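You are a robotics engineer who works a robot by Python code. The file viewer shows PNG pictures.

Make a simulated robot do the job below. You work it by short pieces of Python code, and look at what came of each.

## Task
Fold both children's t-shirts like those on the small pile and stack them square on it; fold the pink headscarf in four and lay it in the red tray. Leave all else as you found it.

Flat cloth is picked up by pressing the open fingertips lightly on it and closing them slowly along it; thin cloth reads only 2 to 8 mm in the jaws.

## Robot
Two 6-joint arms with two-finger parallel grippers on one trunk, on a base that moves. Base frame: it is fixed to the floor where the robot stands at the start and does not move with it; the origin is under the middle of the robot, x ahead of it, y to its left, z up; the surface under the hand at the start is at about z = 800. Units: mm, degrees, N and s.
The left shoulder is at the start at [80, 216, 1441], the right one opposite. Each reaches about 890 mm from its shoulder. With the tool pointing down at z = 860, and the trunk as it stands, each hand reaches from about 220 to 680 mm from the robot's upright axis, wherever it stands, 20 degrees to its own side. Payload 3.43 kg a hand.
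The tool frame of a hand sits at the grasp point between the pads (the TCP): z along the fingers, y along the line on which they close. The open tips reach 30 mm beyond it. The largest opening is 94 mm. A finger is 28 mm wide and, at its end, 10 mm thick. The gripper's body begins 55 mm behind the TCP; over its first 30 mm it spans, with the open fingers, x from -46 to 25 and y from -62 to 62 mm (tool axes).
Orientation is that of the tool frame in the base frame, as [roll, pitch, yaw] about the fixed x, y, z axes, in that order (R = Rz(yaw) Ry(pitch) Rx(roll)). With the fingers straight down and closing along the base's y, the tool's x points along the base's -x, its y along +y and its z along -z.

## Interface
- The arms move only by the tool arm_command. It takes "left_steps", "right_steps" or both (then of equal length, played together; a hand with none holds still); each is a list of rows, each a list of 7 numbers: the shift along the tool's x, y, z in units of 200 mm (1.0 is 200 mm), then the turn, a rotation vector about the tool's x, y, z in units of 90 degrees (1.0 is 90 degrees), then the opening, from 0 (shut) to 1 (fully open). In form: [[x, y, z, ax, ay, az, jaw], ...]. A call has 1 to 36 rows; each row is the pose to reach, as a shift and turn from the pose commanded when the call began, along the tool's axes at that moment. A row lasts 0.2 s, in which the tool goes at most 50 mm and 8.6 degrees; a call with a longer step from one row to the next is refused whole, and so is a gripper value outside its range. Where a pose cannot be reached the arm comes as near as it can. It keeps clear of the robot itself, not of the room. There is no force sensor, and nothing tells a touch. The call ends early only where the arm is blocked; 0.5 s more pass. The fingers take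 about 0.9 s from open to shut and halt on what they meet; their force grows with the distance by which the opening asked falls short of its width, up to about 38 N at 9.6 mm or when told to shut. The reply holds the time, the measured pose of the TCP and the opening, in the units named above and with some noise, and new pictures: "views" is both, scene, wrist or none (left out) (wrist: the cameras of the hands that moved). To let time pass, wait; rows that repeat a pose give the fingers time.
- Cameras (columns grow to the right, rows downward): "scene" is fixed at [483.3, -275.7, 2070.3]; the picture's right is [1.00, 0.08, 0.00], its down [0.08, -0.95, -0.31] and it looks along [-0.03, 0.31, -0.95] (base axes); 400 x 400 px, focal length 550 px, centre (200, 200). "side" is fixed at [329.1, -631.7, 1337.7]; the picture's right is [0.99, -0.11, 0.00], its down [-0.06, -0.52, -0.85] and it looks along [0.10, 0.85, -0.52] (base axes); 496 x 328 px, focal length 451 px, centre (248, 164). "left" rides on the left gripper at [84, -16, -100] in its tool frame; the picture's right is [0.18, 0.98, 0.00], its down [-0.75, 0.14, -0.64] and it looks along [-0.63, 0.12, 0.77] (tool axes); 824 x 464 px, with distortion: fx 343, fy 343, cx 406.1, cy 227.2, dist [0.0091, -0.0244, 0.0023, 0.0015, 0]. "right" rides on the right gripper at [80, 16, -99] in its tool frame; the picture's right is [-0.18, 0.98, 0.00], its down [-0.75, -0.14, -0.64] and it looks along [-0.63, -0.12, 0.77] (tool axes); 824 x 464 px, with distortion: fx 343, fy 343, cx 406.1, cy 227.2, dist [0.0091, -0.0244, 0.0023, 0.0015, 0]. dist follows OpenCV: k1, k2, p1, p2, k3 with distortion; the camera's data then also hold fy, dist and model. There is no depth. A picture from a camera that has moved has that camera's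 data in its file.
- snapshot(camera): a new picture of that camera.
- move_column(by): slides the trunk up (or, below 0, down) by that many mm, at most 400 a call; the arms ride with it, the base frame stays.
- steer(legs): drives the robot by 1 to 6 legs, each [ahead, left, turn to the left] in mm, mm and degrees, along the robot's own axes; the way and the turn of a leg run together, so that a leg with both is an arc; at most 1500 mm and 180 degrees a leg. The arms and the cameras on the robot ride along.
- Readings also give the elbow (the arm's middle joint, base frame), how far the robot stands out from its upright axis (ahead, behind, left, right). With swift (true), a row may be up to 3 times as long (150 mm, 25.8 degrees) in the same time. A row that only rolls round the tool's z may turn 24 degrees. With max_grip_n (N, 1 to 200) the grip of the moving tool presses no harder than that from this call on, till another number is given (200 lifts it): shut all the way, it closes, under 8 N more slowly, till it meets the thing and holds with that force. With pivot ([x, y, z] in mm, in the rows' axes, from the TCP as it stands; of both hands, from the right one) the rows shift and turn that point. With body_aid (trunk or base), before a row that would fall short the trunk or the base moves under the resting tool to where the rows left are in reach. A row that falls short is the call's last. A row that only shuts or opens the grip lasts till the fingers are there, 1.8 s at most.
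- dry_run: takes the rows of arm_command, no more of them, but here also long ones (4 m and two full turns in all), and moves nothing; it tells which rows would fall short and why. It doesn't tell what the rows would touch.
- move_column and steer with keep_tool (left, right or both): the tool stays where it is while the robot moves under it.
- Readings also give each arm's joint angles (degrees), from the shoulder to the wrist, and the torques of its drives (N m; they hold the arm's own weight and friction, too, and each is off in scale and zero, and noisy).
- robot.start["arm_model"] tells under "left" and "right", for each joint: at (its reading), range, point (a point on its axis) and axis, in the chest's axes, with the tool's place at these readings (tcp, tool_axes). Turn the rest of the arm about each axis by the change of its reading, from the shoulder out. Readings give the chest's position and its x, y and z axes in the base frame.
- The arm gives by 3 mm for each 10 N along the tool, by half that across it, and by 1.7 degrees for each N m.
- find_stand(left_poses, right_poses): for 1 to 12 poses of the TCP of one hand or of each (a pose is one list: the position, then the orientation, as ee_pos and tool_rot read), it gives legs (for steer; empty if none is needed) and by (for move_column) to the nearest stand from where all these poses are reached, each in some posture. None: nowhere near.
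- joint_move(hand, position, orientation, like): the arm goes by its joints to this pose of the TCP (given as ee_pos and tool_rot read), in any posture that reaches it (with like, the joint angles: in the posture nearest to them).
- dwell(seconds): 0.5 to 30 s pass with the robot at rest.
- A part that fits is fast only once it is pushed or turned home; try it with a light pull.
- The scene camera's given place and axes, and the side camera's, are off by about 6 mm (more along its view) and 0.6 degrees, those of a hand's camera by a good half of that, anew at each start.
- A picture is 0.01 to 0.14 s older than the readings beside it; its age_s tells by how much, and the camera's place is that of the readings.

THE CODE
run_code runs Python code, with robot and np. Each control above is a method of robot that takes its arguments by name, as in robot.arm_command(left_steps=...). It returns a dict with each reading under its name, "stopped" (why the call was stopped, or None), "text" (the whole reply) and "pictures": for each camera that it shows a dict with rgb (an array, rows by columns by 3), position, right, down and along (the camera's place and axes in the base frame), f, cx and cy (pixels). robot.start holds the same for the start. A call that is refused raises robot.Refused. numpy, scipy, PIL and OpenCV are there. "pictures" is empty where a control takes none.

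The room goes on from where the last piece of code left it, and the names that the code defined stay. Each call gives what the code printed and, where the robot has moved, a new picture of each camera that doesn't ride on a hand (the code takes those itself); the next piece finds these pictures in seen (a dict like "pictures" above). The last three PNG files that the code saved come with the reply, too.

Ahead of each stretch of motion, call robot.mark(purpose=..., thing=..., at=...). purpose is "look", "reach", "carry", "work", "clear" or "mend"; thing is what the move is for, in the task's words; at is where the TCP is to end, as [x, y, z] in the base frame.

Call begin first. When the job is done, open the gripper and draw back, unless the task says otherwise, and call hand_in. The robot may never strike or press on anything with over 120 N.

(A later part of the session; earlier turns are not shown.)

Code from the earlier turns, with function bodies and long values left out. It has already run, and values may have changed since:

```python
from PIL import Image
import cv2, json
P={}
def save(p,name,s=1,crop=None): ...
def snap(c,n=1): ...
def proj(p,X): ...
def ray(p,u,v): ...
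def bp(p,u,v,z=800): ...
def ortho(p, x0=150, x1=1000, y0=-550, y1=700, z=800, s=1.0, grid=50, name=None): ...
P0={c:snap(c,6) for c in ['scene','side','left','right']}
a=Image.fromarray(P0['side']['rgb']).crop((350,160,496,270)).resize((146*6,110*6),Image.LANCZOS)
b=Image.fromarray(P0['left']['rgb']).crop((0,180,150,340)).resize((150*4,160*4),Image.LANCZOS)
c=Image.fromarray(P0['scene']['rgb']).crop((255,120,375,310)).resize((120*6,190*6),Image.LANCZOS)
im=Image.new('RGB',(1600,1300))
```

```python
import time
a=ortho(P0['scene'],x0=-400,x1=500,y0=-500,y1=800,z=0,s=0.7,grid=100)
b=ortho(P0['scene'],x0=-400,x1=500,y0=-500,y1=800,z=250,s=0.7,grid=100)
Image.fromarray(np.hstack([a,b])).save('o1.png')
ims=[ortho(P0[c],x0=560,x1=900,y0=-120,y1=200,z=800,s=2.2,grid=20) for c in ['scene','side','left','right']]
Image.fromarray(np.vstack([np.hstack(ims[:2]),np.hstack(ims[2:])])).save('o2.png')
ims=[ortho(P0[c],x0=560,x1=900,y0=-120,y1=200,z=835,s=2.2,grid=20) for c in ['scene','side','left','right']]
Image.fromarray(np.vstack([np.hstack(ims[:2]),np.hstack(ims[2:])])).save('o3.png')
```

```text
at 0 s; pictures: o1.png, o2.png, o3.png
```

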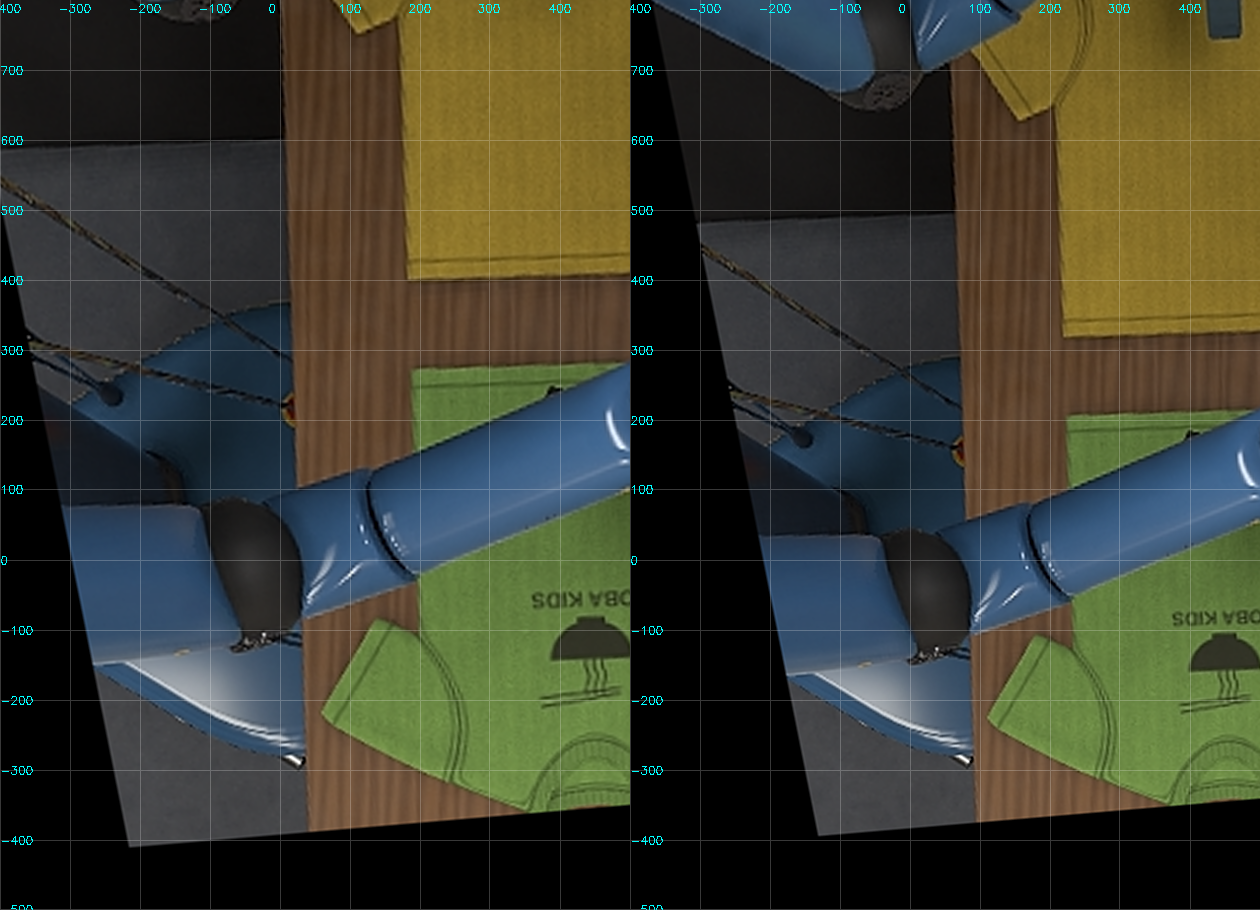

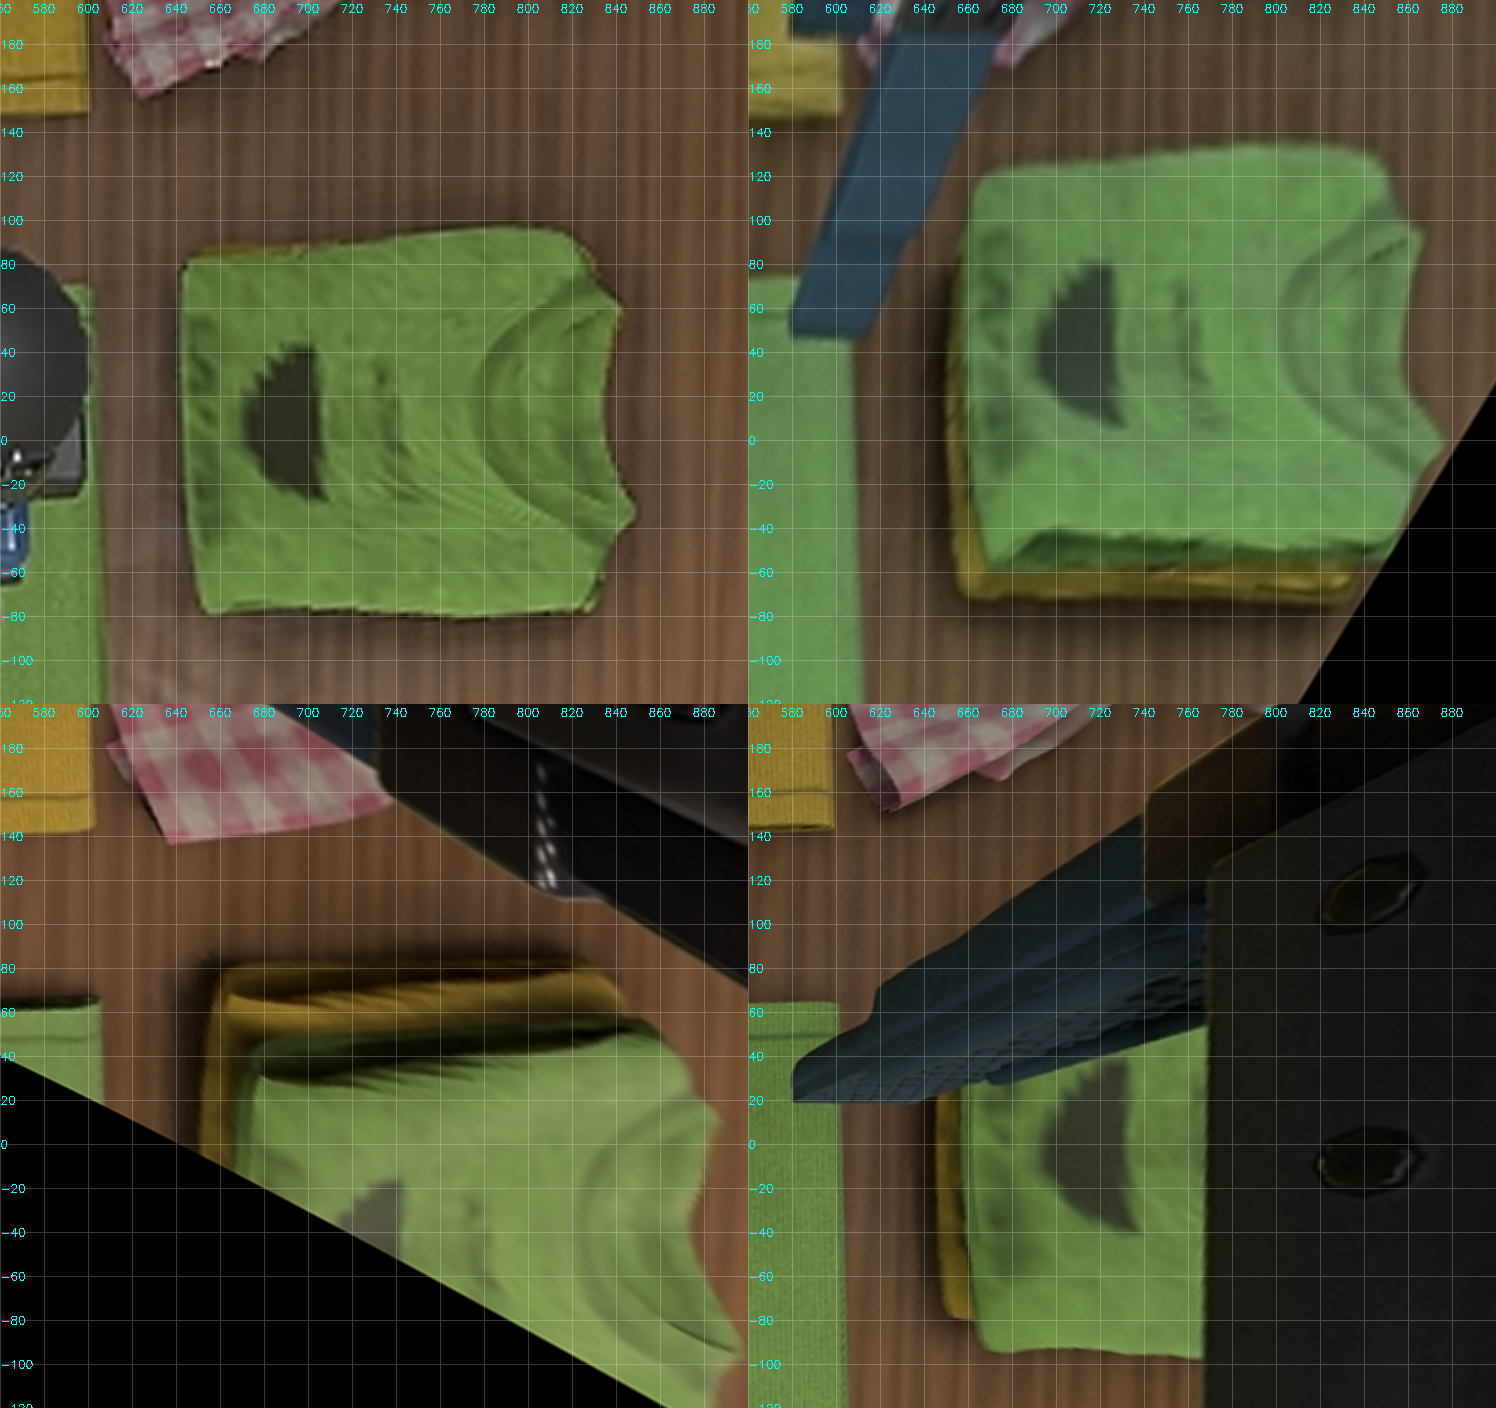

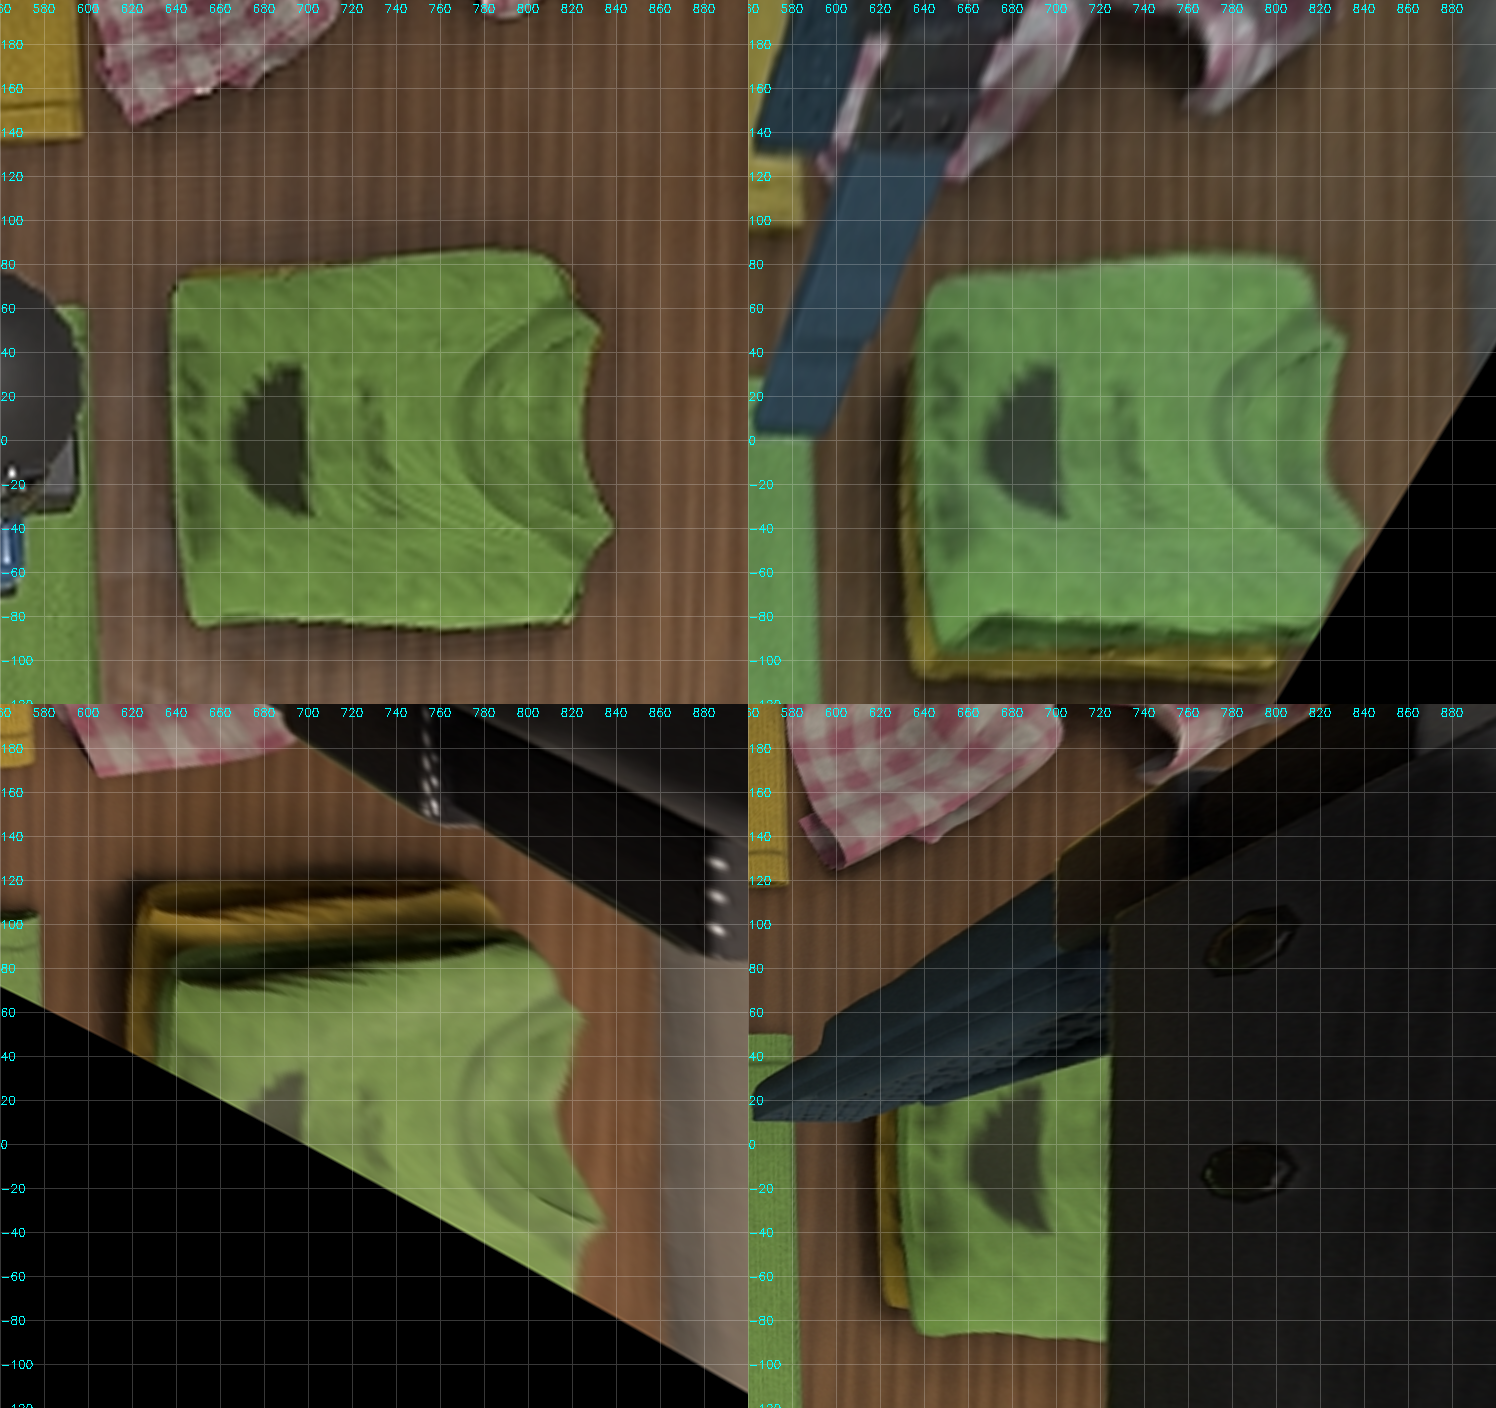

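```python
lib = r'''
import numpy as np, cv2
from scipy.spatial.transform import Rotation as Rot, Slerp
from scipy.interpolate import PchipInterpolator, CubicSpline
def Rz(a): return Rot.from_euler('z',a,degrees=True).as_matrix()
def Ry(a): return Rot.from_euler('y',a,degrees=True).as_matrix()
def Rx(a): return Rot.from_euler('x',a,degrees=True).as_matrix()
def rpy2R(r): return Rot.from_euler('xyz',r,degrees=True).as_matrix()
def R2rpy(R): return Rot.from_matrix(R).as_euler('xyz',degrees=True)
RD=np.diag([-1.,1,-1])
def TR(yaw=0,tilt=0,tdir=0):
    # yaw from default; fingers lean by tilt so that they point toward heading tdir
    ax=np.array([np.sin(np.radians(tdir)),-np.cos(np.radians(tdir)),0])
    return Rot.from_rotvec(ax*np.radians(tilt)).as_matrix()@Rz(yaw)@RD
A1=362.4;O1=37.4;A2=317.9;O2=37.0;LT=205.
L1=np.hypot(A1,O1);L2=np.hypot(A2,O2);D1=np.degrees(np.arctan2(O1,A1));D2=np.degrees(np.arctan2(O2,A2))
def ik(h,p,R,base=(0,0,0,1441.2)):
    bx,by,th,zc=base; B=Rz(th); sg=1 if h=='left' else -1
    S=np.array([bx,by,zc])+B@np.array([79.7,215.6*sg,0.2])
    W=p-LT*R[:,2]; d=B.T@(W-S)
    yaw=np.degrees(np.arctan2(d[1],d[0])); r=np.hypot(d[0],d[1]); D=np.linalg.norm(d)
    slack=L1+L2-D
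    c=np.clip((D*D-L1*L1-L2*L2)/(2*L1*L2),-1,1); e=np.degrees(np.arccos(c))
    a=np.degrees(np.arctan2(r,-d[2]))-np.degrees(np.arctan2(L2*np.sin(np.radians(e)),L1+L2*np.cos(np.radians(e))))
    q2=a-D1; q4=e+D1+D2
    F=B@Rz(yaw)@Ry(-(q2+q4))     # forearm frame, -z along the forearm
    E=S+B@Rz(yaw)@np.array([L1*np.sin(np.radians(a)),0,-L1*np.cos(np.radians(a))])
    M=F.T@R@RD.T
    # M=Rz(q5) Ry(b) Rz(q7), b=-q6>0
    b=np.degrees(np.arccos(np.clip(M[2,2],-1,1)))
    q5=np.degrees(np.arctan2(M[1,2],M[0,2])); q7=np.degrees(np.arctan2(M[2,1],-M[2,0]))
    q=np.array([yaw*sg,q2,0,q4,q5*sg,-b,q7*sg])
    mg=min(107-abs(yaw),q2+66,124-q2,147-q4,164-abs(q5),115-b,172-abs(q7),slack/2-4)
    return dict(q=q,S=S,E=E,W=W,p=p,R=R,mg=mg,slack=slack,F=F,h=h)
def spheres(k):
    o=[]
    S,E,W,p,R=k['S'],k['E'],k['W'],k['p'],k['R']
    for t in np.linspace(0,1,7): o.append([*(S+(E-S)*t),70-15*t])
    E2=W+k['F'][:,2]*A2
    for t in np.linspace(0.1,1,9): o.append([*(E2+(W-E2)*t),50-11*t])
    sg=-1 if k['h']=='left' else 1
    for c in [(0,0,-165,36),(0,0,-135,36),(-8,0,-105,40),(-8,22,-105,36),(-8,-22,-105,36),(-10,38,-70,30),(-10,-38,-70,30),(-22,0,-70,28),(0,0,-70,26),(0,15,-30,20),(0,-15,-30,20),(0,10,12,18),(0,-10,12,18),(88,16*sg,-110,26),(55,10*sg,-122,18)]:
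        o.append([*(p+R@np.array(c[:3],float)),c[3]])
    return np.array(o)
def gap(kl,kr):
    a=spheres(kl);b=spheres(kr)
    return (np.linalg.norm(a[:,None,:3]-b[None,:,:3],axis=2)-a[:,None,3]-b[None,:,3]).min()
def check(pl,pr,base):
    kl=ik('left',*pl[:2],base);kr=ik('right',*pr[:2],base)
    return kl['mg'],kr['mg'],gap(kl,kr)
def tip2tcp(t,R): return np.asarray(t,float)-30*R[:,2]
'''
open('lib.py','w').write(lib); exec(lib)
for h in ['left','right']:
    k=ik(h,np.array(robot.start[h+'_ee_pos']),rpy2R(robot.start[h+'_tool_rot']))
    print(k['q'].round(1),k['E'].round(),robot.start[h+'_joint angles'],k['mg'])
def T(t,R): return (tip2tcp(t,R),R)
# side folds
sf=[]
for xl,xr,z in [(625,568,800),(522,530,870),(420,495,805),(255,335,800),(358,368,870),(460,400,810)]:
    sf.append((T([xl,430,z],TR(-90)),T([xr,165,z],TR(90))))
import itertools
res=[]
for bx,by,th,zc in itertools.product([-50,0,50],[100,150,200,250],[0,15,30],[1341,1391,1441]):
    m=np.array([check(a,b,(bx,by,th,zc)) for a,b in sf]).min(0)
    res.append((min(m[0],m[1]),bx,by,th,zc,*m.round()))
for r in sorted(res,reverse=True)[:12]: print(np.round(r))
# half fold
for near in ['left','right']:
  res=[]
  for bx,by,th,zc in itertools.product([-50,0,50],[150,200,250],[-15,0,15,30],[1291,1341,1391,1441]):
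    tot=[]
    for y,z in [(160,800),(250,940),(340,980),(430,930),(510,815)]:
        best=(-999,)
        for tn in [0,20,35]:
            for tf in [0,-15]:
              for yf in [0,180]:
                n=T([385,y,z],TR(0,tn,0)); f=T([505,y,z],TR(yf,tf,0))
                m=check(n,f,(bx,by,th,zc)) if near=='left' else check(f,n,(bx,by,th,zc))
                best=max(best,(min(m[0],m[1],m[2]/2),tn,tf,yf))
        tot.append(best)
    res.append((min(t[0] for t in tot),bx,by,th,zc,[tuple(np.round(t).astype(int).tolist()) for t in tot]))
  print(near)
  for r in sorted(res,reverse=True)[:6]: print(r)
```

```text
[  26.1   12.8    0.   101.    -0.  -113.7  -26.1] [ 184.  267. 1096.] [26.1, 12.8, 0.0, 101.0, 0.0, -113.8, -26.1] 1.254260456196576
[ -19.4   19.9    0.    85.    -0.  -104.9   19.4] [ 229. -163. 1113.] [-19.5, 20.0, 0.0, 85.0, 0.0, -105.0, 19.4] 10.07603646999597
[  14.   50.  250.    0. 1441.   15.   14.  165.]
[  13.   50.  200.    0. 1441.   15.   13.  165.]
[  13.   50.  150.    0. 1441.   15.   13.  165.]
[   8.   50.  100.    0. 1441.   13.    8.  148.]
[   5.   50.  100.    0. 1391.    5.    5.  146.]
[   5.   50.  250.    0. 1391.    6.    5.  165.]
[   4.    0.  200.    0. 1391.    4.    4.  165.]
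[   4.    0.  150.    0. 1391.    4.    5.  165.]
[   4.   50.  200.   15. 1391.    4.    5.  165.]
[   4.   50.  150.    0. 1391.    6.    4.  165.]
[   4.   50.  250.   15. 1391.    4.    5.  165.]
[   4.   50.  150.   15. 1391.    4.    5.  165.]
left
(np.float64(-2.764930911401507), 50, 250, 15, 1441, [(5, 35, -15, 180), (2, 35, 0, 180), (-3, 35, 0, 180), (10, 35, 0, 180), (0, 35, 0, 180)])
(np.float64(-4.227780147110508), 50, 200, 30, 1441, [(10, 35, -15, 180), (1, 35, 0, 180), (-4, 35, 0, 180), (9, 35, 0, 180), (7, 35, 0, 180)])
(np.float64(-4.401791321981477), 0, 200, 30, 1441, [(7, 35, -15, 180), (2, 35, 0, 180), (-2, 35, 0, 180), (11, 35, 0, 180), (-4, 35, 0, 180)])
(np.float64(-6.571219809649175), 50, 250, 30, 1441, [(-7, 35, -15, 180), (-2, 35, 0, 180), (-6, 35, 0, 180), (6, 35, 0, 180), (24, 35, 0, 180)])
(np.float64(-7.04640009128272), -50, 200, 30, 1391, [(-3, 35, -15, 180), (-6, 35, 0, 180), (-7, 35, 0, 180), (7, 35, 0, 180), (-4, 35, 0, 180)])
(np.float64(-7.132038836847986), -50, 250, 30, 1441, [(-2, 35, -15, 180), (-7, 35, -15, 180), (-1, 35, 0, 180), (11, 35, 0, 180), (-2, 35, 0, 180)])
right
(np.float64(-21.462892681124572), -50, 200, 30, 1341, [(-21, 35, 0, 180), (-6, 35, 0, 180), (-19, 35, -15, 180), (-17, 35, -15, 180), (-8, 35, 0, 180)])
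(np.float64(-23.15119483276476), -50, 200, 15, 1441, [(-23, 35, 0, 180), (-1, 35, -15, 180), (-17, 35, -15, 180), (-17, 35, -15, 180), (-3, 35, 0, 180)])
(np.float64(-23.722214548852435), 50, 250, 30, 1441, [(-19, 35, 0, 180), (10, 35, 0, 180), (-9, 35, -15, 180), (-24, 35, -15, 180), (-4, 35, -15, 0)])
(np.float64(-24.2143155913391), 0, 250, 30, 1391, [(-23, 35, 0, 180), (6, 35, 0, 180), (-11, 35, -15, 180), (-24, 35, -15, 180), (-11, 35, -15, 180)])
(np.float64(-24.56488301509205), -50, 150, 30, 1391, [(-25, 35, 0, 180), (-14, 35, -15, 180), (-14, 35, -15, 180), (-10, 35, -15, 180), (-11, 35, 0, 180)])
(np.float64(-24.892190022256447), 0, 250, 15, 1441, [(-16, 35, 0, 180), (10, 35, -15, 180), (-8, 35, -15, 180), (-25, 35, -15, 180), (0, 35, -15, 0)])
at 0 s; pictures: none, as the robot has not moved
```

```python
def pose6(p,R): return [float(v) for v in np.r_[p,R2rpy(R)]]
for x,y in [(700,200),(760,200),(820,200),(880,200),(820,450),(600,560),(400,560)]:
    r=robot.find_stand(left_poses=[[x,y,830,180,0,180]])
    print('L',x,y,r['text'][:200].replace('\n',' | '))
for x,y in [(760,-200),(820,-200),(880,-200),(820,-450),(600,500),(500,520)]:
    r=robot.find_stand(right_poses=[[x,y,860,180,0,180]])
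    print('R',x,y,r['text'][:200].replace('\n',' | '))
r=robot.find_stand(left_poses=[pose6(*T([380,y,z],TR(0,20,0))) for y,z in [(160,800),(340,950),(510,815)]],right_poses=[pose6(*T([510,y,z],TR(0))) for y,z in [(160,800),(340,950),(510,815)]])
print(r['text'])
```

```text
L 700 200 legs: [[0.0, 0.0, -30.0]] | by: -200.0
L 760 200 legs: [[75.0, 0.0, 0.0]] | by: -300.0
L 820 200 legs: [[0.0, 0.0, -60.0]] | by: -300.0
L 880 200 legs: None | by: None
L 820 450 legs: None | by: None
L 600 560 legs: [[75.0, 75.0, 0.0]] | by: -200.0
L 400 560 legs: [[75.0, 75.0, 0.0]] | by: 0.0
R 760 -200 legs: [[0.0, -75.0, 0.0], [0.0, 0.0, 60.0]] | by: -200.0
R 820 -200 legs: [[0.0, 0.0, 30.0]] | by: -300.0
R 880 -200 legs: None | by: None
R 820 -450 legs: None | by: None
R 600 500 legs: [[0.0, 225.0, 0.0], [0.0, 0.0, 60.0]] | by: -100.0
R 500 520 legs: [[0.0, 225.0, 0.0], [0.0, 0.0, 60.0]] | by: -100.0
legs: None
by: None
at 0 s; pictures: scene, side
```

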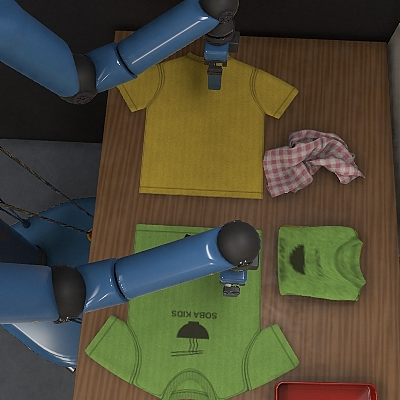

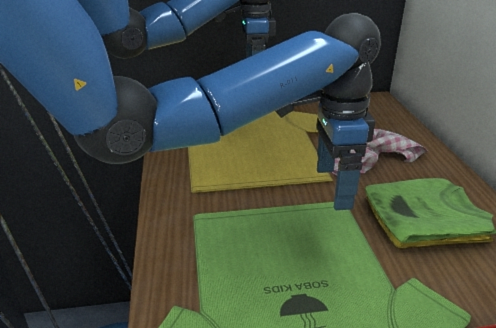

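```python
def hf(base,tn,tf,yf,yn=0,xs=(378,512),verbose=False,dy=0):
    out=[]
    for i,(y,z) in enumerate([(160,800),(240,920),(340,955),(430,915),(510,815)]):
        best=(-999,)
        opts=[(0,0)] if i==0 else itertools.product([0,15,30] if i==4 else [-15,0,15,30],[-10,0] if i==4 else [-35,-20,0])
        for a,b in opts:
            # a,b: wrist leans toward +y by that angle
            Rn=Rx(-a)@TR(yn,tn,0); Rf=Rx(-b)@TR(yf,tf,0)
            m=check(T([xs[0]-(y-160)*0.03,y+dy,z],Rn),T([xs[1]-(y-160)*0.03,y+dy,z],Rf),base)
            best=max(best,(min(m[0],m[1],m[2]/2),a,b,*m))
        out.append(best)
    return min(o[0] for o in out),[np.round(o).astype(int).tolist() for o in out]
t0=time.time()
res=[]
for bx,by,th,zc in itertools.product([0,70],[75,150,225],[15,30,45],[1391,1441,1480]):
    for tn,tf,yf in [(25,0,180),(25,0,0),(10,0,180)]:
        s,o=hf((bx,by,th,zc),tn,tf,yf)
        res.append((round(s,1),bx,by,th,zc,tn,tf,yf,o))
for r in sorted(res,reverse=True)[:14]: print(r)
print(time.time()-t0)
```

```text
(np.float64(17.1), 70, 75, 45, 1391, 25, 0, 180, [[17, 0, 0, 40, 17, 48], [22, 30, -35, 26, 22, 101], [20, -15, -35, 20, 23, 83], [28, -15, -35, 28, 34, 83], [18, 30, -10, 24, 18, 91]])
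(np.float64(15.8), 70, 150, 30, 1391, 25, 0, 180, [[16, 0, 0, 36, 17, 32], [18, 30, -35, 21, 18, 101], [17, 30, -35, 17, 20, 101], [20, 15, -35, 20, 32, 95], [22, 30, -10, 22, 22, 91]])
(np.float64(13.4), 70, 150, 30, 1391, 25, 0, 0, [[13, 0, 0, 36, 17, 27], [18, 30, -35, 21, 18, 60], [17, 30, -35, 17, 20, 60], [20, 15, -35, 20, 32, 43], [18, 30, -10, 22, 22, 35]])
(np.float64(13.4), 70, 75, 45, 1391, 25, 0, 0, [[13, 0, 0, 40, 17, 27], [22, 30, -35, 26, 22, 60], [17, 0, -35, 17, 23, 33], [17, 15, -35, 17, 34, 43], [18, 30, -10, 24, 18, 35]])
(np.float64(12.7), 70, 150, 45, 1480, 25, 0, 180, [[13, 0, 0, 29, 16, 25], [18, 30, -20, 44, 18, 95], [27, 30, -35, 32, 27, 101], [36, 0, -35, 40, 36, 89], [18, 30, -10, 28, 18, 91]])
(np.float64(12.7), 70, 150, 45, 1480, 25, 0, 0, [[13, 0, 0, 29, 34, 25], [29, 30, -35, 44, 29, 60], [30, 30, -35, 32, 32, 60], [30, 30, -35, 30, 45, 60], [18, 30, -10, 28, 18, 35]])
(np.float64(7.7), 70, 150, 45, 1441, 25, 0, 180, [[8, 0, 0, 29, 16, 15], [17, 30, -20, 37, 17, 95], [26, 30, -35, 26, 26, 101], [34, 0, -35, 34, 39, 89], [31, 30, -10, 33, 31, 91]])
(np.float64(7.7), 70, 150, 45, 1441, 25, 0, 0, [[8, 0, 0, 29, 27, 15], [23, 30, -35, 37, 23, 60], [26, 30, -35, 26, 26, 60], [24, 30, -35, 24, 39, 60], [18, 30, -10, 33, 31, 35]])
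(np.float64(7.3), 70, 150, 30, 1441, 25, 0, 180, [[18, 0, 0, 36, 23, 37], [18, 30, -20, 29, 18, 95], [24, 30, -35, 24, 29, 101], [29, 15, -35, 29, 40, 95], [7, 30, -10, 29, 7, 91]])
(np.float64(7.3), 70, 150, 30, 1441, 25, 0, 0, [[13, 0, 0, 36, 26, 27], [26, 30, -35, 29, 26, 60], [24, 30, -35, 24, 29, 60], [22, 30, -35, 22, 41, 60], [7, 30, -10, 29, 7, 35]])
(np.float64(6.0), 0, 150, 30, 1391, 25, 0, 180, [[7, 0, 0, 42, 17, 14], [17, 30, -35, 31, 17, 101], [19, 30, -35, 20, 19, 101], [27, -15, -35, 27, 32, 83], [6, 30, -10, 28, 6, 91]])
(np.float64(6.0), 0, 150, 30, 1391, 25, 0, 0, [[7, 0, 0, 42, 18, 14], [17, 30, -35, 31, 17, 60], [19, 30, -35, 20, 19, 60], [22, 15, -35, 22, 32, 43], [6, 30, -10, 28, 6, 35]])
(np.float64(5.7), 70, 150, 45, 1391, 25, 0, 180, [[6, 0, 0, 29, 16, 11], [14, 30, -35, 29, 14, 101], [18, 30, -35, 19, 18, 101], [26, -15, -35, 26, 31, 83], [30, 15, -10, 33, 30, 85]])
(np.float64(5.7), 70, 150, 45, 1391, 25, 0, 0, [[6, 0, 0, 29, 18, 11], [15, 30, -35, 29, 15, 60], [18, 30, -35, 19, 18, 60], [20, 15, -35, 20, 31, 43], [18, 30, -10, 26, 30, 35]])
2.9167988300323486
at 0 s; pictures: none, as the robot has not moved
```

```python
ortho(P0['scene'],x0=200,x1=720,y0=-360,y1=100,z=802,s=2.5,grid=20,name='o1.png')
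ortho(P0['right'],x0=380,x1=720,y0=-420,y1=100,z=802,s=2.5,grid=20,name='o2.png')
ortho(P0['scene'],x0=190,x1=710,y0=120,y1=570,z=802,s=2.5,grid=20,name='o3.png')
```

```text
at 0 s; pictures: o1.png, o2.png, o3.png
```

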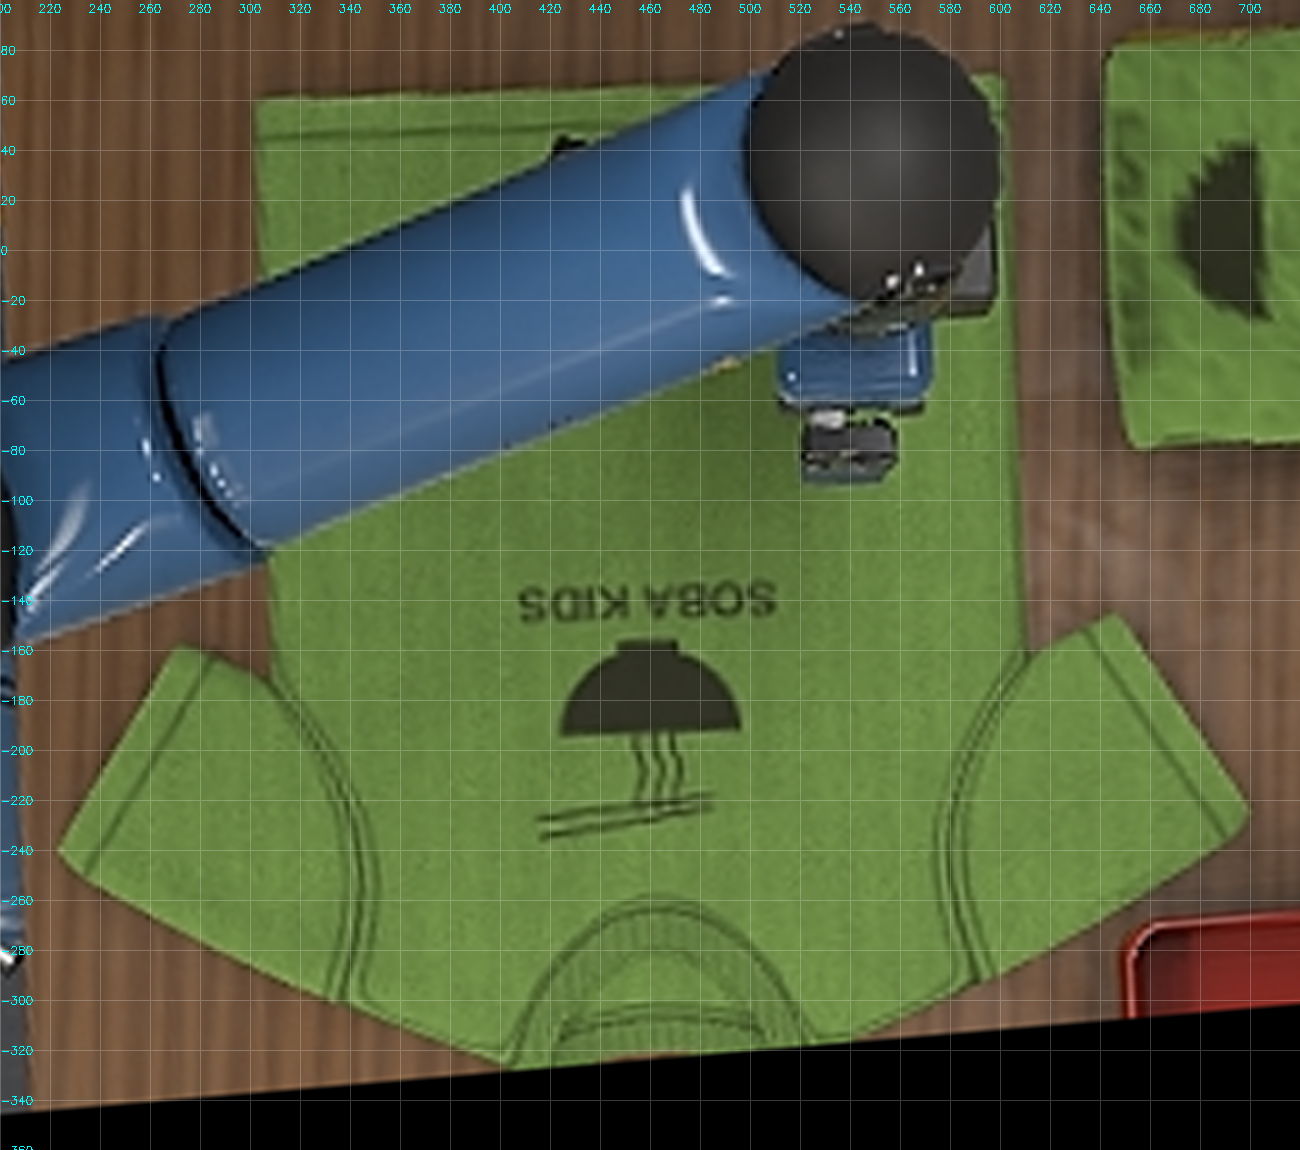

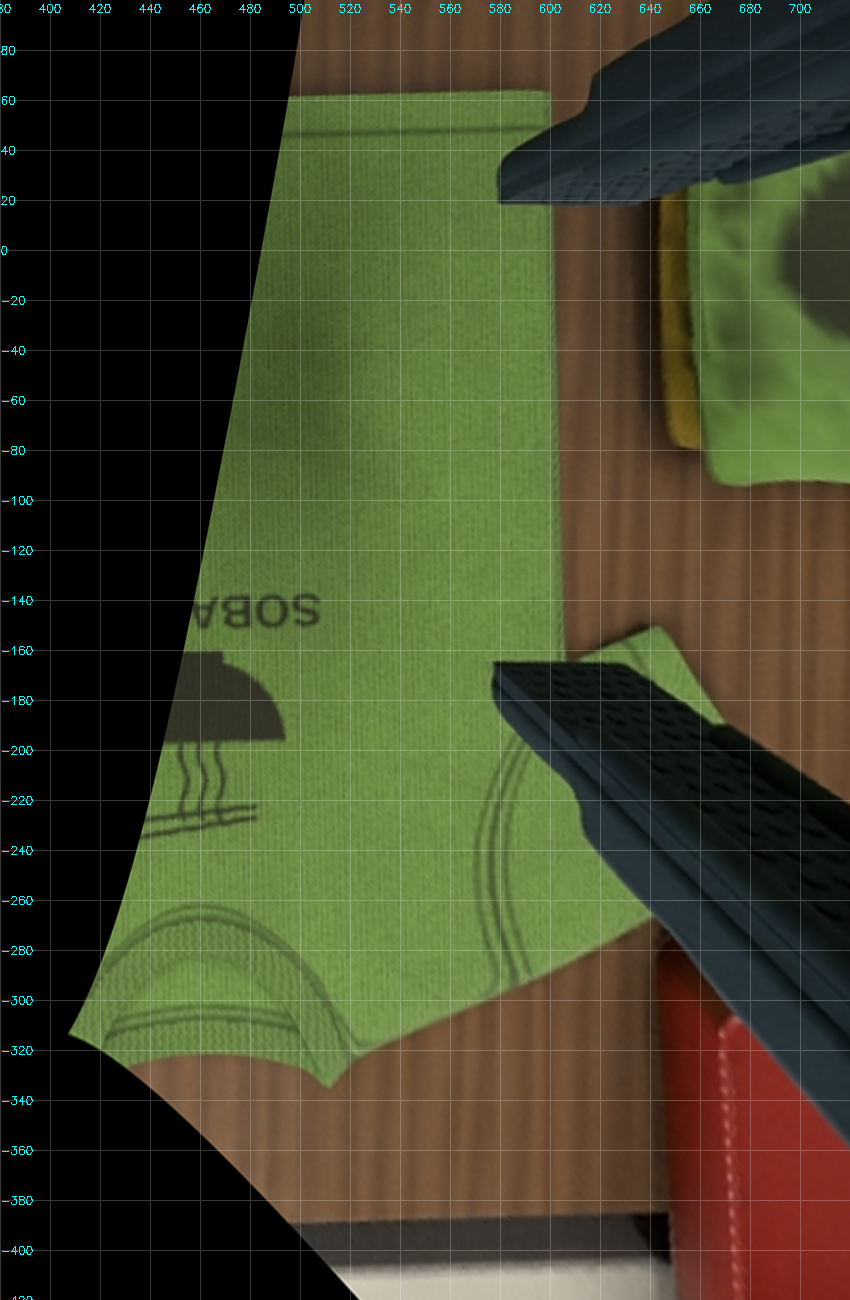

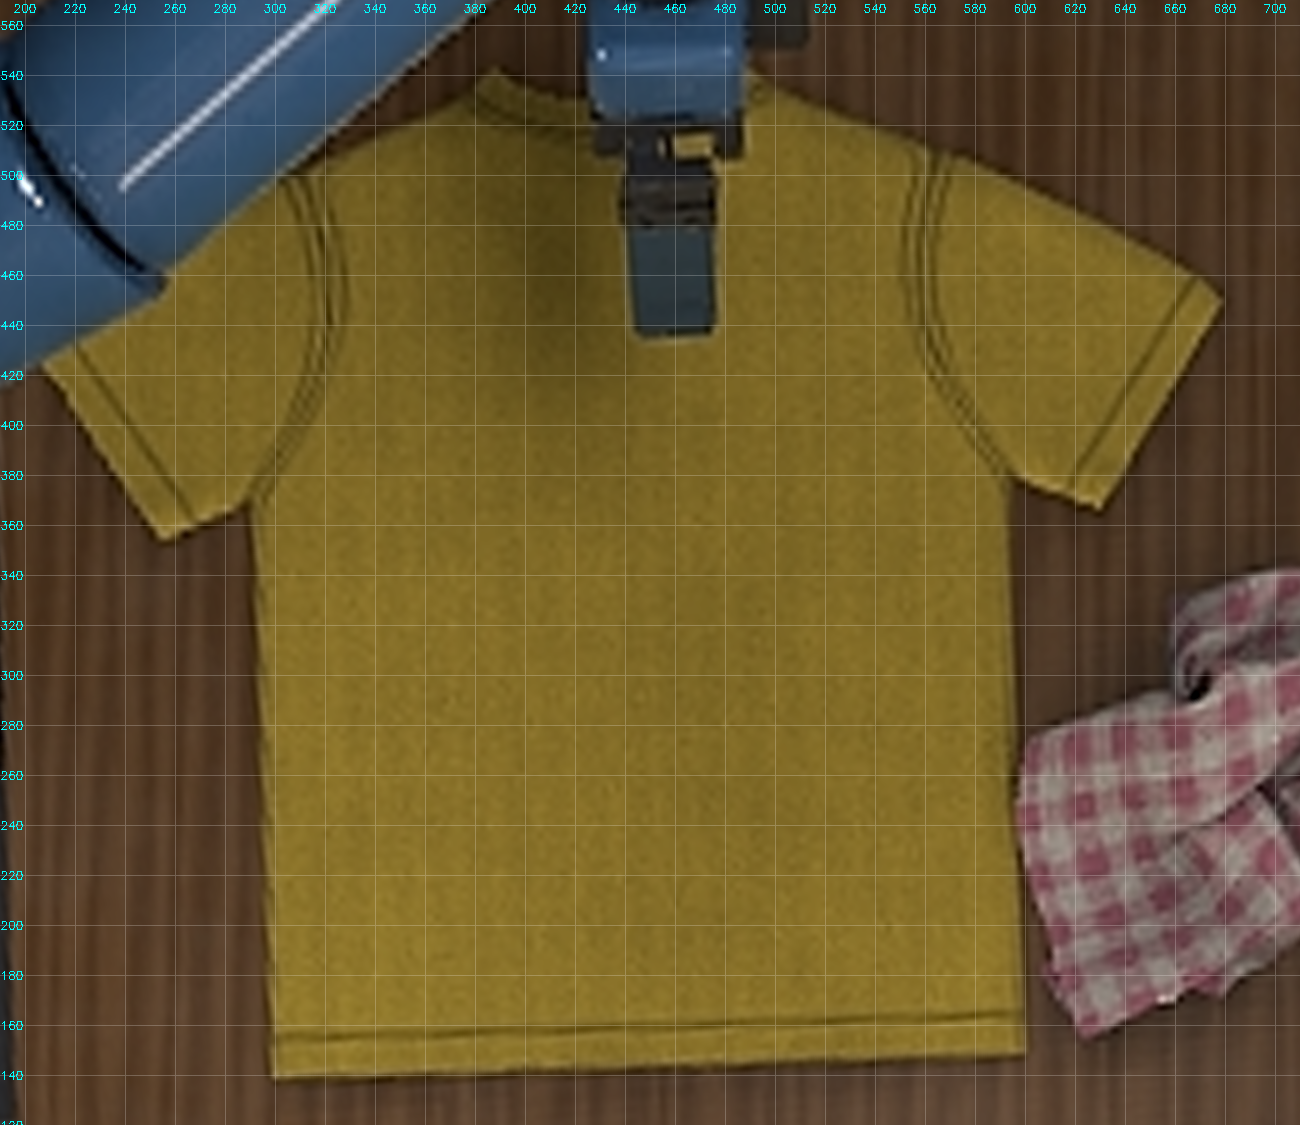

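```python
lib2 = r'''
HS=['left','right']
def upd(r):
    global last,base
    last=r
    bx,by,th=r['robot x, y, heading']; base=(bx,by,th,r['chest position'][2])
def meas(h,r=None):
    r=r or last
    return np.array(r[h+'_ee_pos'],float),rpy2R(r[h+'_tool_rot'])
def tipof(h): p,R,j=cmd[h]; return p+30*R[:,2]
def W(t,R=None,j=None): return (np.array(t,float),R,j)
def plan(left=None,right=None,v=40,w=7.5,ease=2,nmin=1):
    # waypoints of the fingertips' middle; both lists of equal length
    wp={'left':left,'right':right}; n=len(left or right); ss=np.linspace(0,n,n*60+1); D={}
    pts={}
    for h in HS:
        if not wp[h]: continue
        p,R,j=cmd[h]; ts=[p+30*R[:,2]];Rs=[R];js=[j]
        for t,R_,j_ in wp[h]:
            ts.append(np.array(t,float));Rs.append(Rs[-1] if R_ is None else R_);js.append(js[-1] if j_ is None else j_)
        pts[h]=(np.array(ts),Rs,np.array(js,float))
    seg=np.max([np.maximum(np.linalg.norm(np.diff(pts[h][0],axis=0),axis=1),[Rot.from_matrix(a.T@b).magnitude()*57.3*2 for a,b in zip(pts[h][1],pts[h][1][1:])]) for h in pts],0)+3
    k=np.r_[0,np.cumsum(seg**0.8)]; ss=np.linspace(0,k[-1],n*80+1)
    for h,(ts,Rs,js) in pts.items():
        t=PchipInterpolator(k,ts)(ss)
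        Rm=Rs[len(Rs)//2] if len(Rs)>2 else Rs[0]
        rv=np.array([Rot.from_matrix(R@Rm.T).as_rotvec() for R in Rs])
        RR=(Rot.from_rotvec(PchipInterpolator(k,rv)(ss))*Rot.from_matrix(Rm))
        M=RR.as_matrix(); D[h]=(t-30*M[:,:,2],RR,np.interp(ss,k,js))
    c=np.max([np.maximum(np.linalg.norm(np.diff(D[h][0],axis=0),axis=1)/v,(D[h][1][1:]*D[h][1][:-1].inv()).magnitude()*57.3/w) for h in D],0)+1e-7
    C=np.r_[0,np.cumsum(c)]; N=max(nmin,1)
    while True:
        sp=np.array([min(1,(i+1)/(ease+1),(N-i)/(ease+1)) for i in range(N)])
        if sp.sum()>=C[-1]: break
        N+=1
    u=np.interp(np.cumsum(sp)/sp.sum()*C[-1],C,ss); out={}
    for h in D:
        P_=np.stack([np.interp(u,ss,D[h][0][:,i]) for i in range(3)],1); M=Slerp(ss,D[h][1])(np.clip(u,0,ss[-1])).as_matrix(); J=np.interp(u,ss,D[h][2])
        # the opening changes in steps of more than 3 mm only
        Jq=[];cur=cmd[h][2]
        for jj in J:
            if abs(jj-cur)>=4 and (abs(J[-1]-jj)>=4 or abs(J[-1]-jj)<1e-6): cur=jj
            Jq.append(cur)
        if abs(Jq[-1]-J[-1])>=3.2: Jq[-1]=J[-1]
        out[h]=[(P_[i],M[i],float(Jq[i])) for i in range(N)]
    return out
def torows(tr,h):
    p0,R0,_=cmd[h]
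    return [[*map(float,R0.T@(p-p0)/200),*map(float,Rot.from_matrix(R0.T@R).as_rotvec(degrees=True)/90),float(np.clip(j/94,0,1))] for p,R,j in tr]
def audit(tr,b=None,quiet=False):
    N=len(next(iter(tr.values()))); b=b or base
    m=np.array([check(tr['left'][i] if 'left' in tr else cmd['left'],tr['right'][i] if 'right' in tr else cmd['right'],b) for i in range(N)])
    if not quiet: print('rows',N,'margins L,R,gap',m.min(0).round(),'at',m.argmin(0))
    return m
def dry(tr):
    r=robot.dry_run(**{h+'_steps':torows(tr[h][:36],h) for h in tr}); print(r['text'][:900]); return r
def play(tr,**kw):
    N=len(next(iter(tr.values()))); parts=int(np.ceil(N/36)); n=int(np.ceil(N/parts))
    for a in range(0,N,n):
        r=robot.arm_command(**{h+'_steps':torows(tr[h][a:a+n],h) for h in tr},**kw); upd(r)
        for h in tr: cmd[h]=tr[h][a:a+n][-1]
        if r['stopped']:
            print('STOPPED',r['text'])
            for h in tr: cmd[h]=(*meas(h),cmd[h][2])
            raise RuntimeError('stopped')
    rep(tr.keys()); return r
def rep(hs=HS):
    for h in hs:
        p,R=meas(h); print(h,'tip',(p+30*R[:,2]).round(1),'err',(p-cmd[h][0]).round(1),'rot',round(Rot.from_matrix(R@cmd[h][1].T).magnitude()*57.3,1),'open',last[h+'_opening'],'tq',last[h+'_joint torques'])
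    print('t',last['clock'],'base',base)
def jaws(left=None,right=None,step=7,hold=2,shift=None):
    g={h:x for h,x in (('left',left),('right',right)) if x is not None}
    N=int(max(np.ceil(abs(cmd[h][2]-g[h])/step) for h in g)); tr={}
    for h in g:
        p,R,j=cmd[h]; n=max(1,min(N,int(abs(j-g[h])/3.5))); d=np.array((shift or {}).get(h,[0,0,0]),float)
        tr[h]=[(p+d*min(1,(i+1)/n),R,j+(g[h]-j)*min(1,(i+1)/n)) for i in range(N+hold)]
    return tr
def cat(*trs): return {h:sum([t[h] for t in trs],[]) for h in trs[0]}
def both(name='hands.png',s=1.0,n=2):
    global PH
    PH={h:snap(h,n) for h in HS}
    save(np.vstack([PH[h]['rgb'] for h in HS]),name,s)
def tcp(w): return [float(x) for x in tip2tcp(w[0],w[1])]
'''
open('lib2.py','w').write(lib2); exec(lib2)
upd(robot.start)
cmd={h:(np.array(robot.start[h+'_ee_pos'],float),RD.copy(),94.) for h in HS}
RL=TR(-88.2);RR_=TR(91.8)
tr=plan(left=[W([505,170,915],TR(-65),60),W([531,49,835],RL,46)],right=[W([538,-220,895],TR(65),60),W([543,-298,835],RR_,46)],v=45)
audit(tr);dry(tr)
robot.mark(purpose='reach',thing='green t-shirt',at=[531,49,830])
t0=time.time();play(tr);print(time.time()-t0)
both()
ortho(PH['left'],x0=440,x1=640,y0=-60,y1=120,z=802,s=3.5,grid=20,name='o1.png')
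ortho(PH['right'],x0=440,x1=640,y0=-370,y1=-190,z=802,s=3.5,grid=20,name='o2.png')
```

```text
rows 15 margins L,R,gap [  1.  10. 247.] at [ 2  2 14]
every row is in reach
left tip [531.1  49.  834.8] err [ 0.2  0.1 -0.2] rot 0.2 open 45.9 tq [0.14, 14.87, -0.56, 6.89, 0.04, 0.04, -0.05]
right tip [ 542.7 -297.7  834.7] err [-0.2  0.2 -0.3] rot 0.3 open 45.9 tq [0.08, 10.43, 0.13, 5.8, -0.09, 0.08, -0.05]
t 3.8 base (0.1, 0.1, -0.0, 1441.2)
3.832341194152832
at 4 s; pictures: scene, side, hands.png, o1.png, o2.png
```

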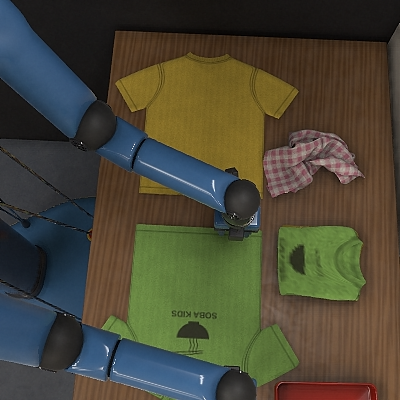

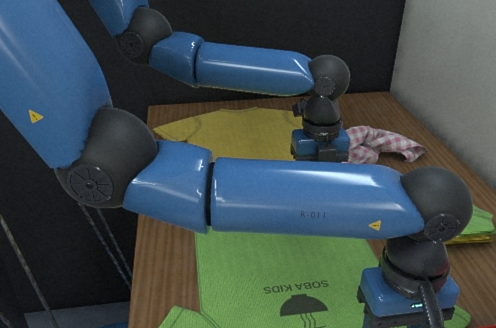

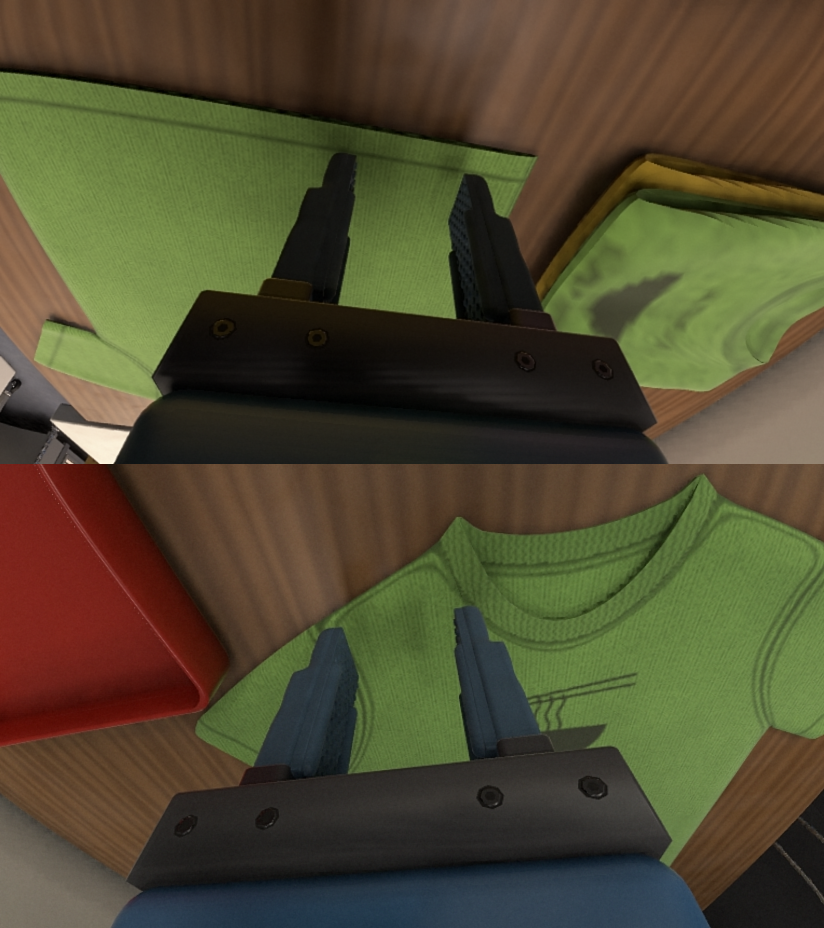

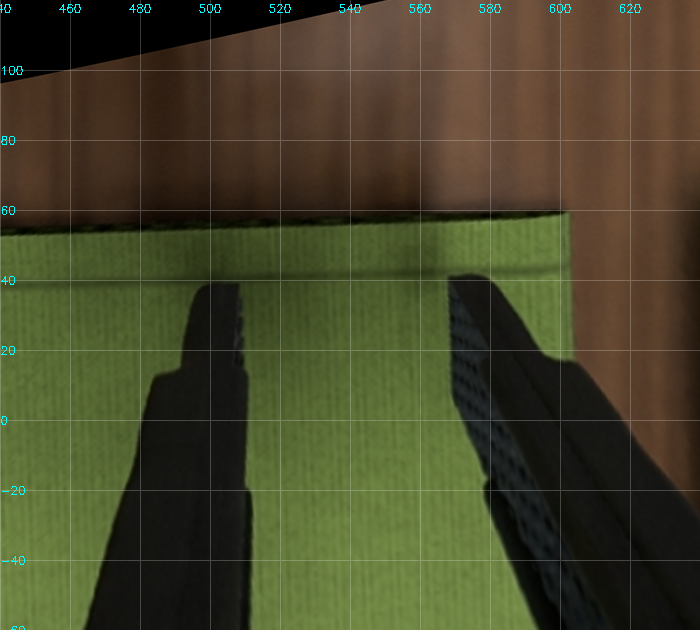

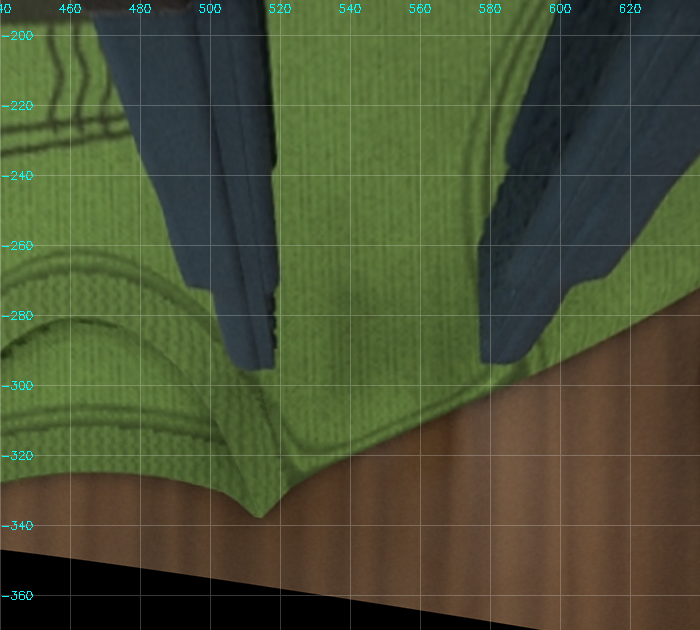

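```python
P1={c:snap(c,6) for c in ['scene','side','left','right']}
S1={h:(*meas(h),last[h+'_opening']) for h in HS}
S0={h:(*meas(h,robot.start),93.9) for h in HS}
tiles=[]
for PP,SS in ((P0,S0),(P1,S1)):
  row=[]
  for h in HS:
    p,R,o=SS[h]
    for sg in (-1,1):
        X=np.array([p+R@np.array([x,sg*(o/2+d),30]) for x,d in [(14,0),(14,10),(-14,0)]])
        uv=proj(PP[h],X); c=uv[0].round().astype(int)
        im=cv2.resize(np.clip(PP[h]['rgb'][c[1]-20:c[1]+50,c[0]-25:c[0]+25].astype(float)*1.8,0,255).astype(np.uint8),None,fx=7,fy=7,interpolation=cv2.INTER_CUBIC)
        for u in uv: cv2.circle(im,tuple((((u-c+[25,20])+0.5)*7).astype(int).tolist()),4,(255,0,0),-1)
        row.append(im); print(h,sg,uv[0].round(1))
  tiles.append(np.hstack(row))
Image.fromarray(np.vstack(tiles)).save('o1.png')
ortho(P1['left'],x0=200,x1=860,y0=-260,y1=140,z=802,s=2,grid=20,name='o2.png')
ortho(P1['right'],x0=200,x1=860,y0=-460,y1=-60,z=802,s=2,grid=20,name='o3.png')
```

```text
left -1 [300.  136.2]
left 1 [516.  172.5]
right -1 [291.3 170.1]
right 1 [513.1 132.1]
left -1 [353.  144.2]
left 1 [459.2 162. ]
right -1 [345.  161.9]
right 1 [454.8 143.2]
at 4 s; pictures: o1.png, o2.png, o3.png
```

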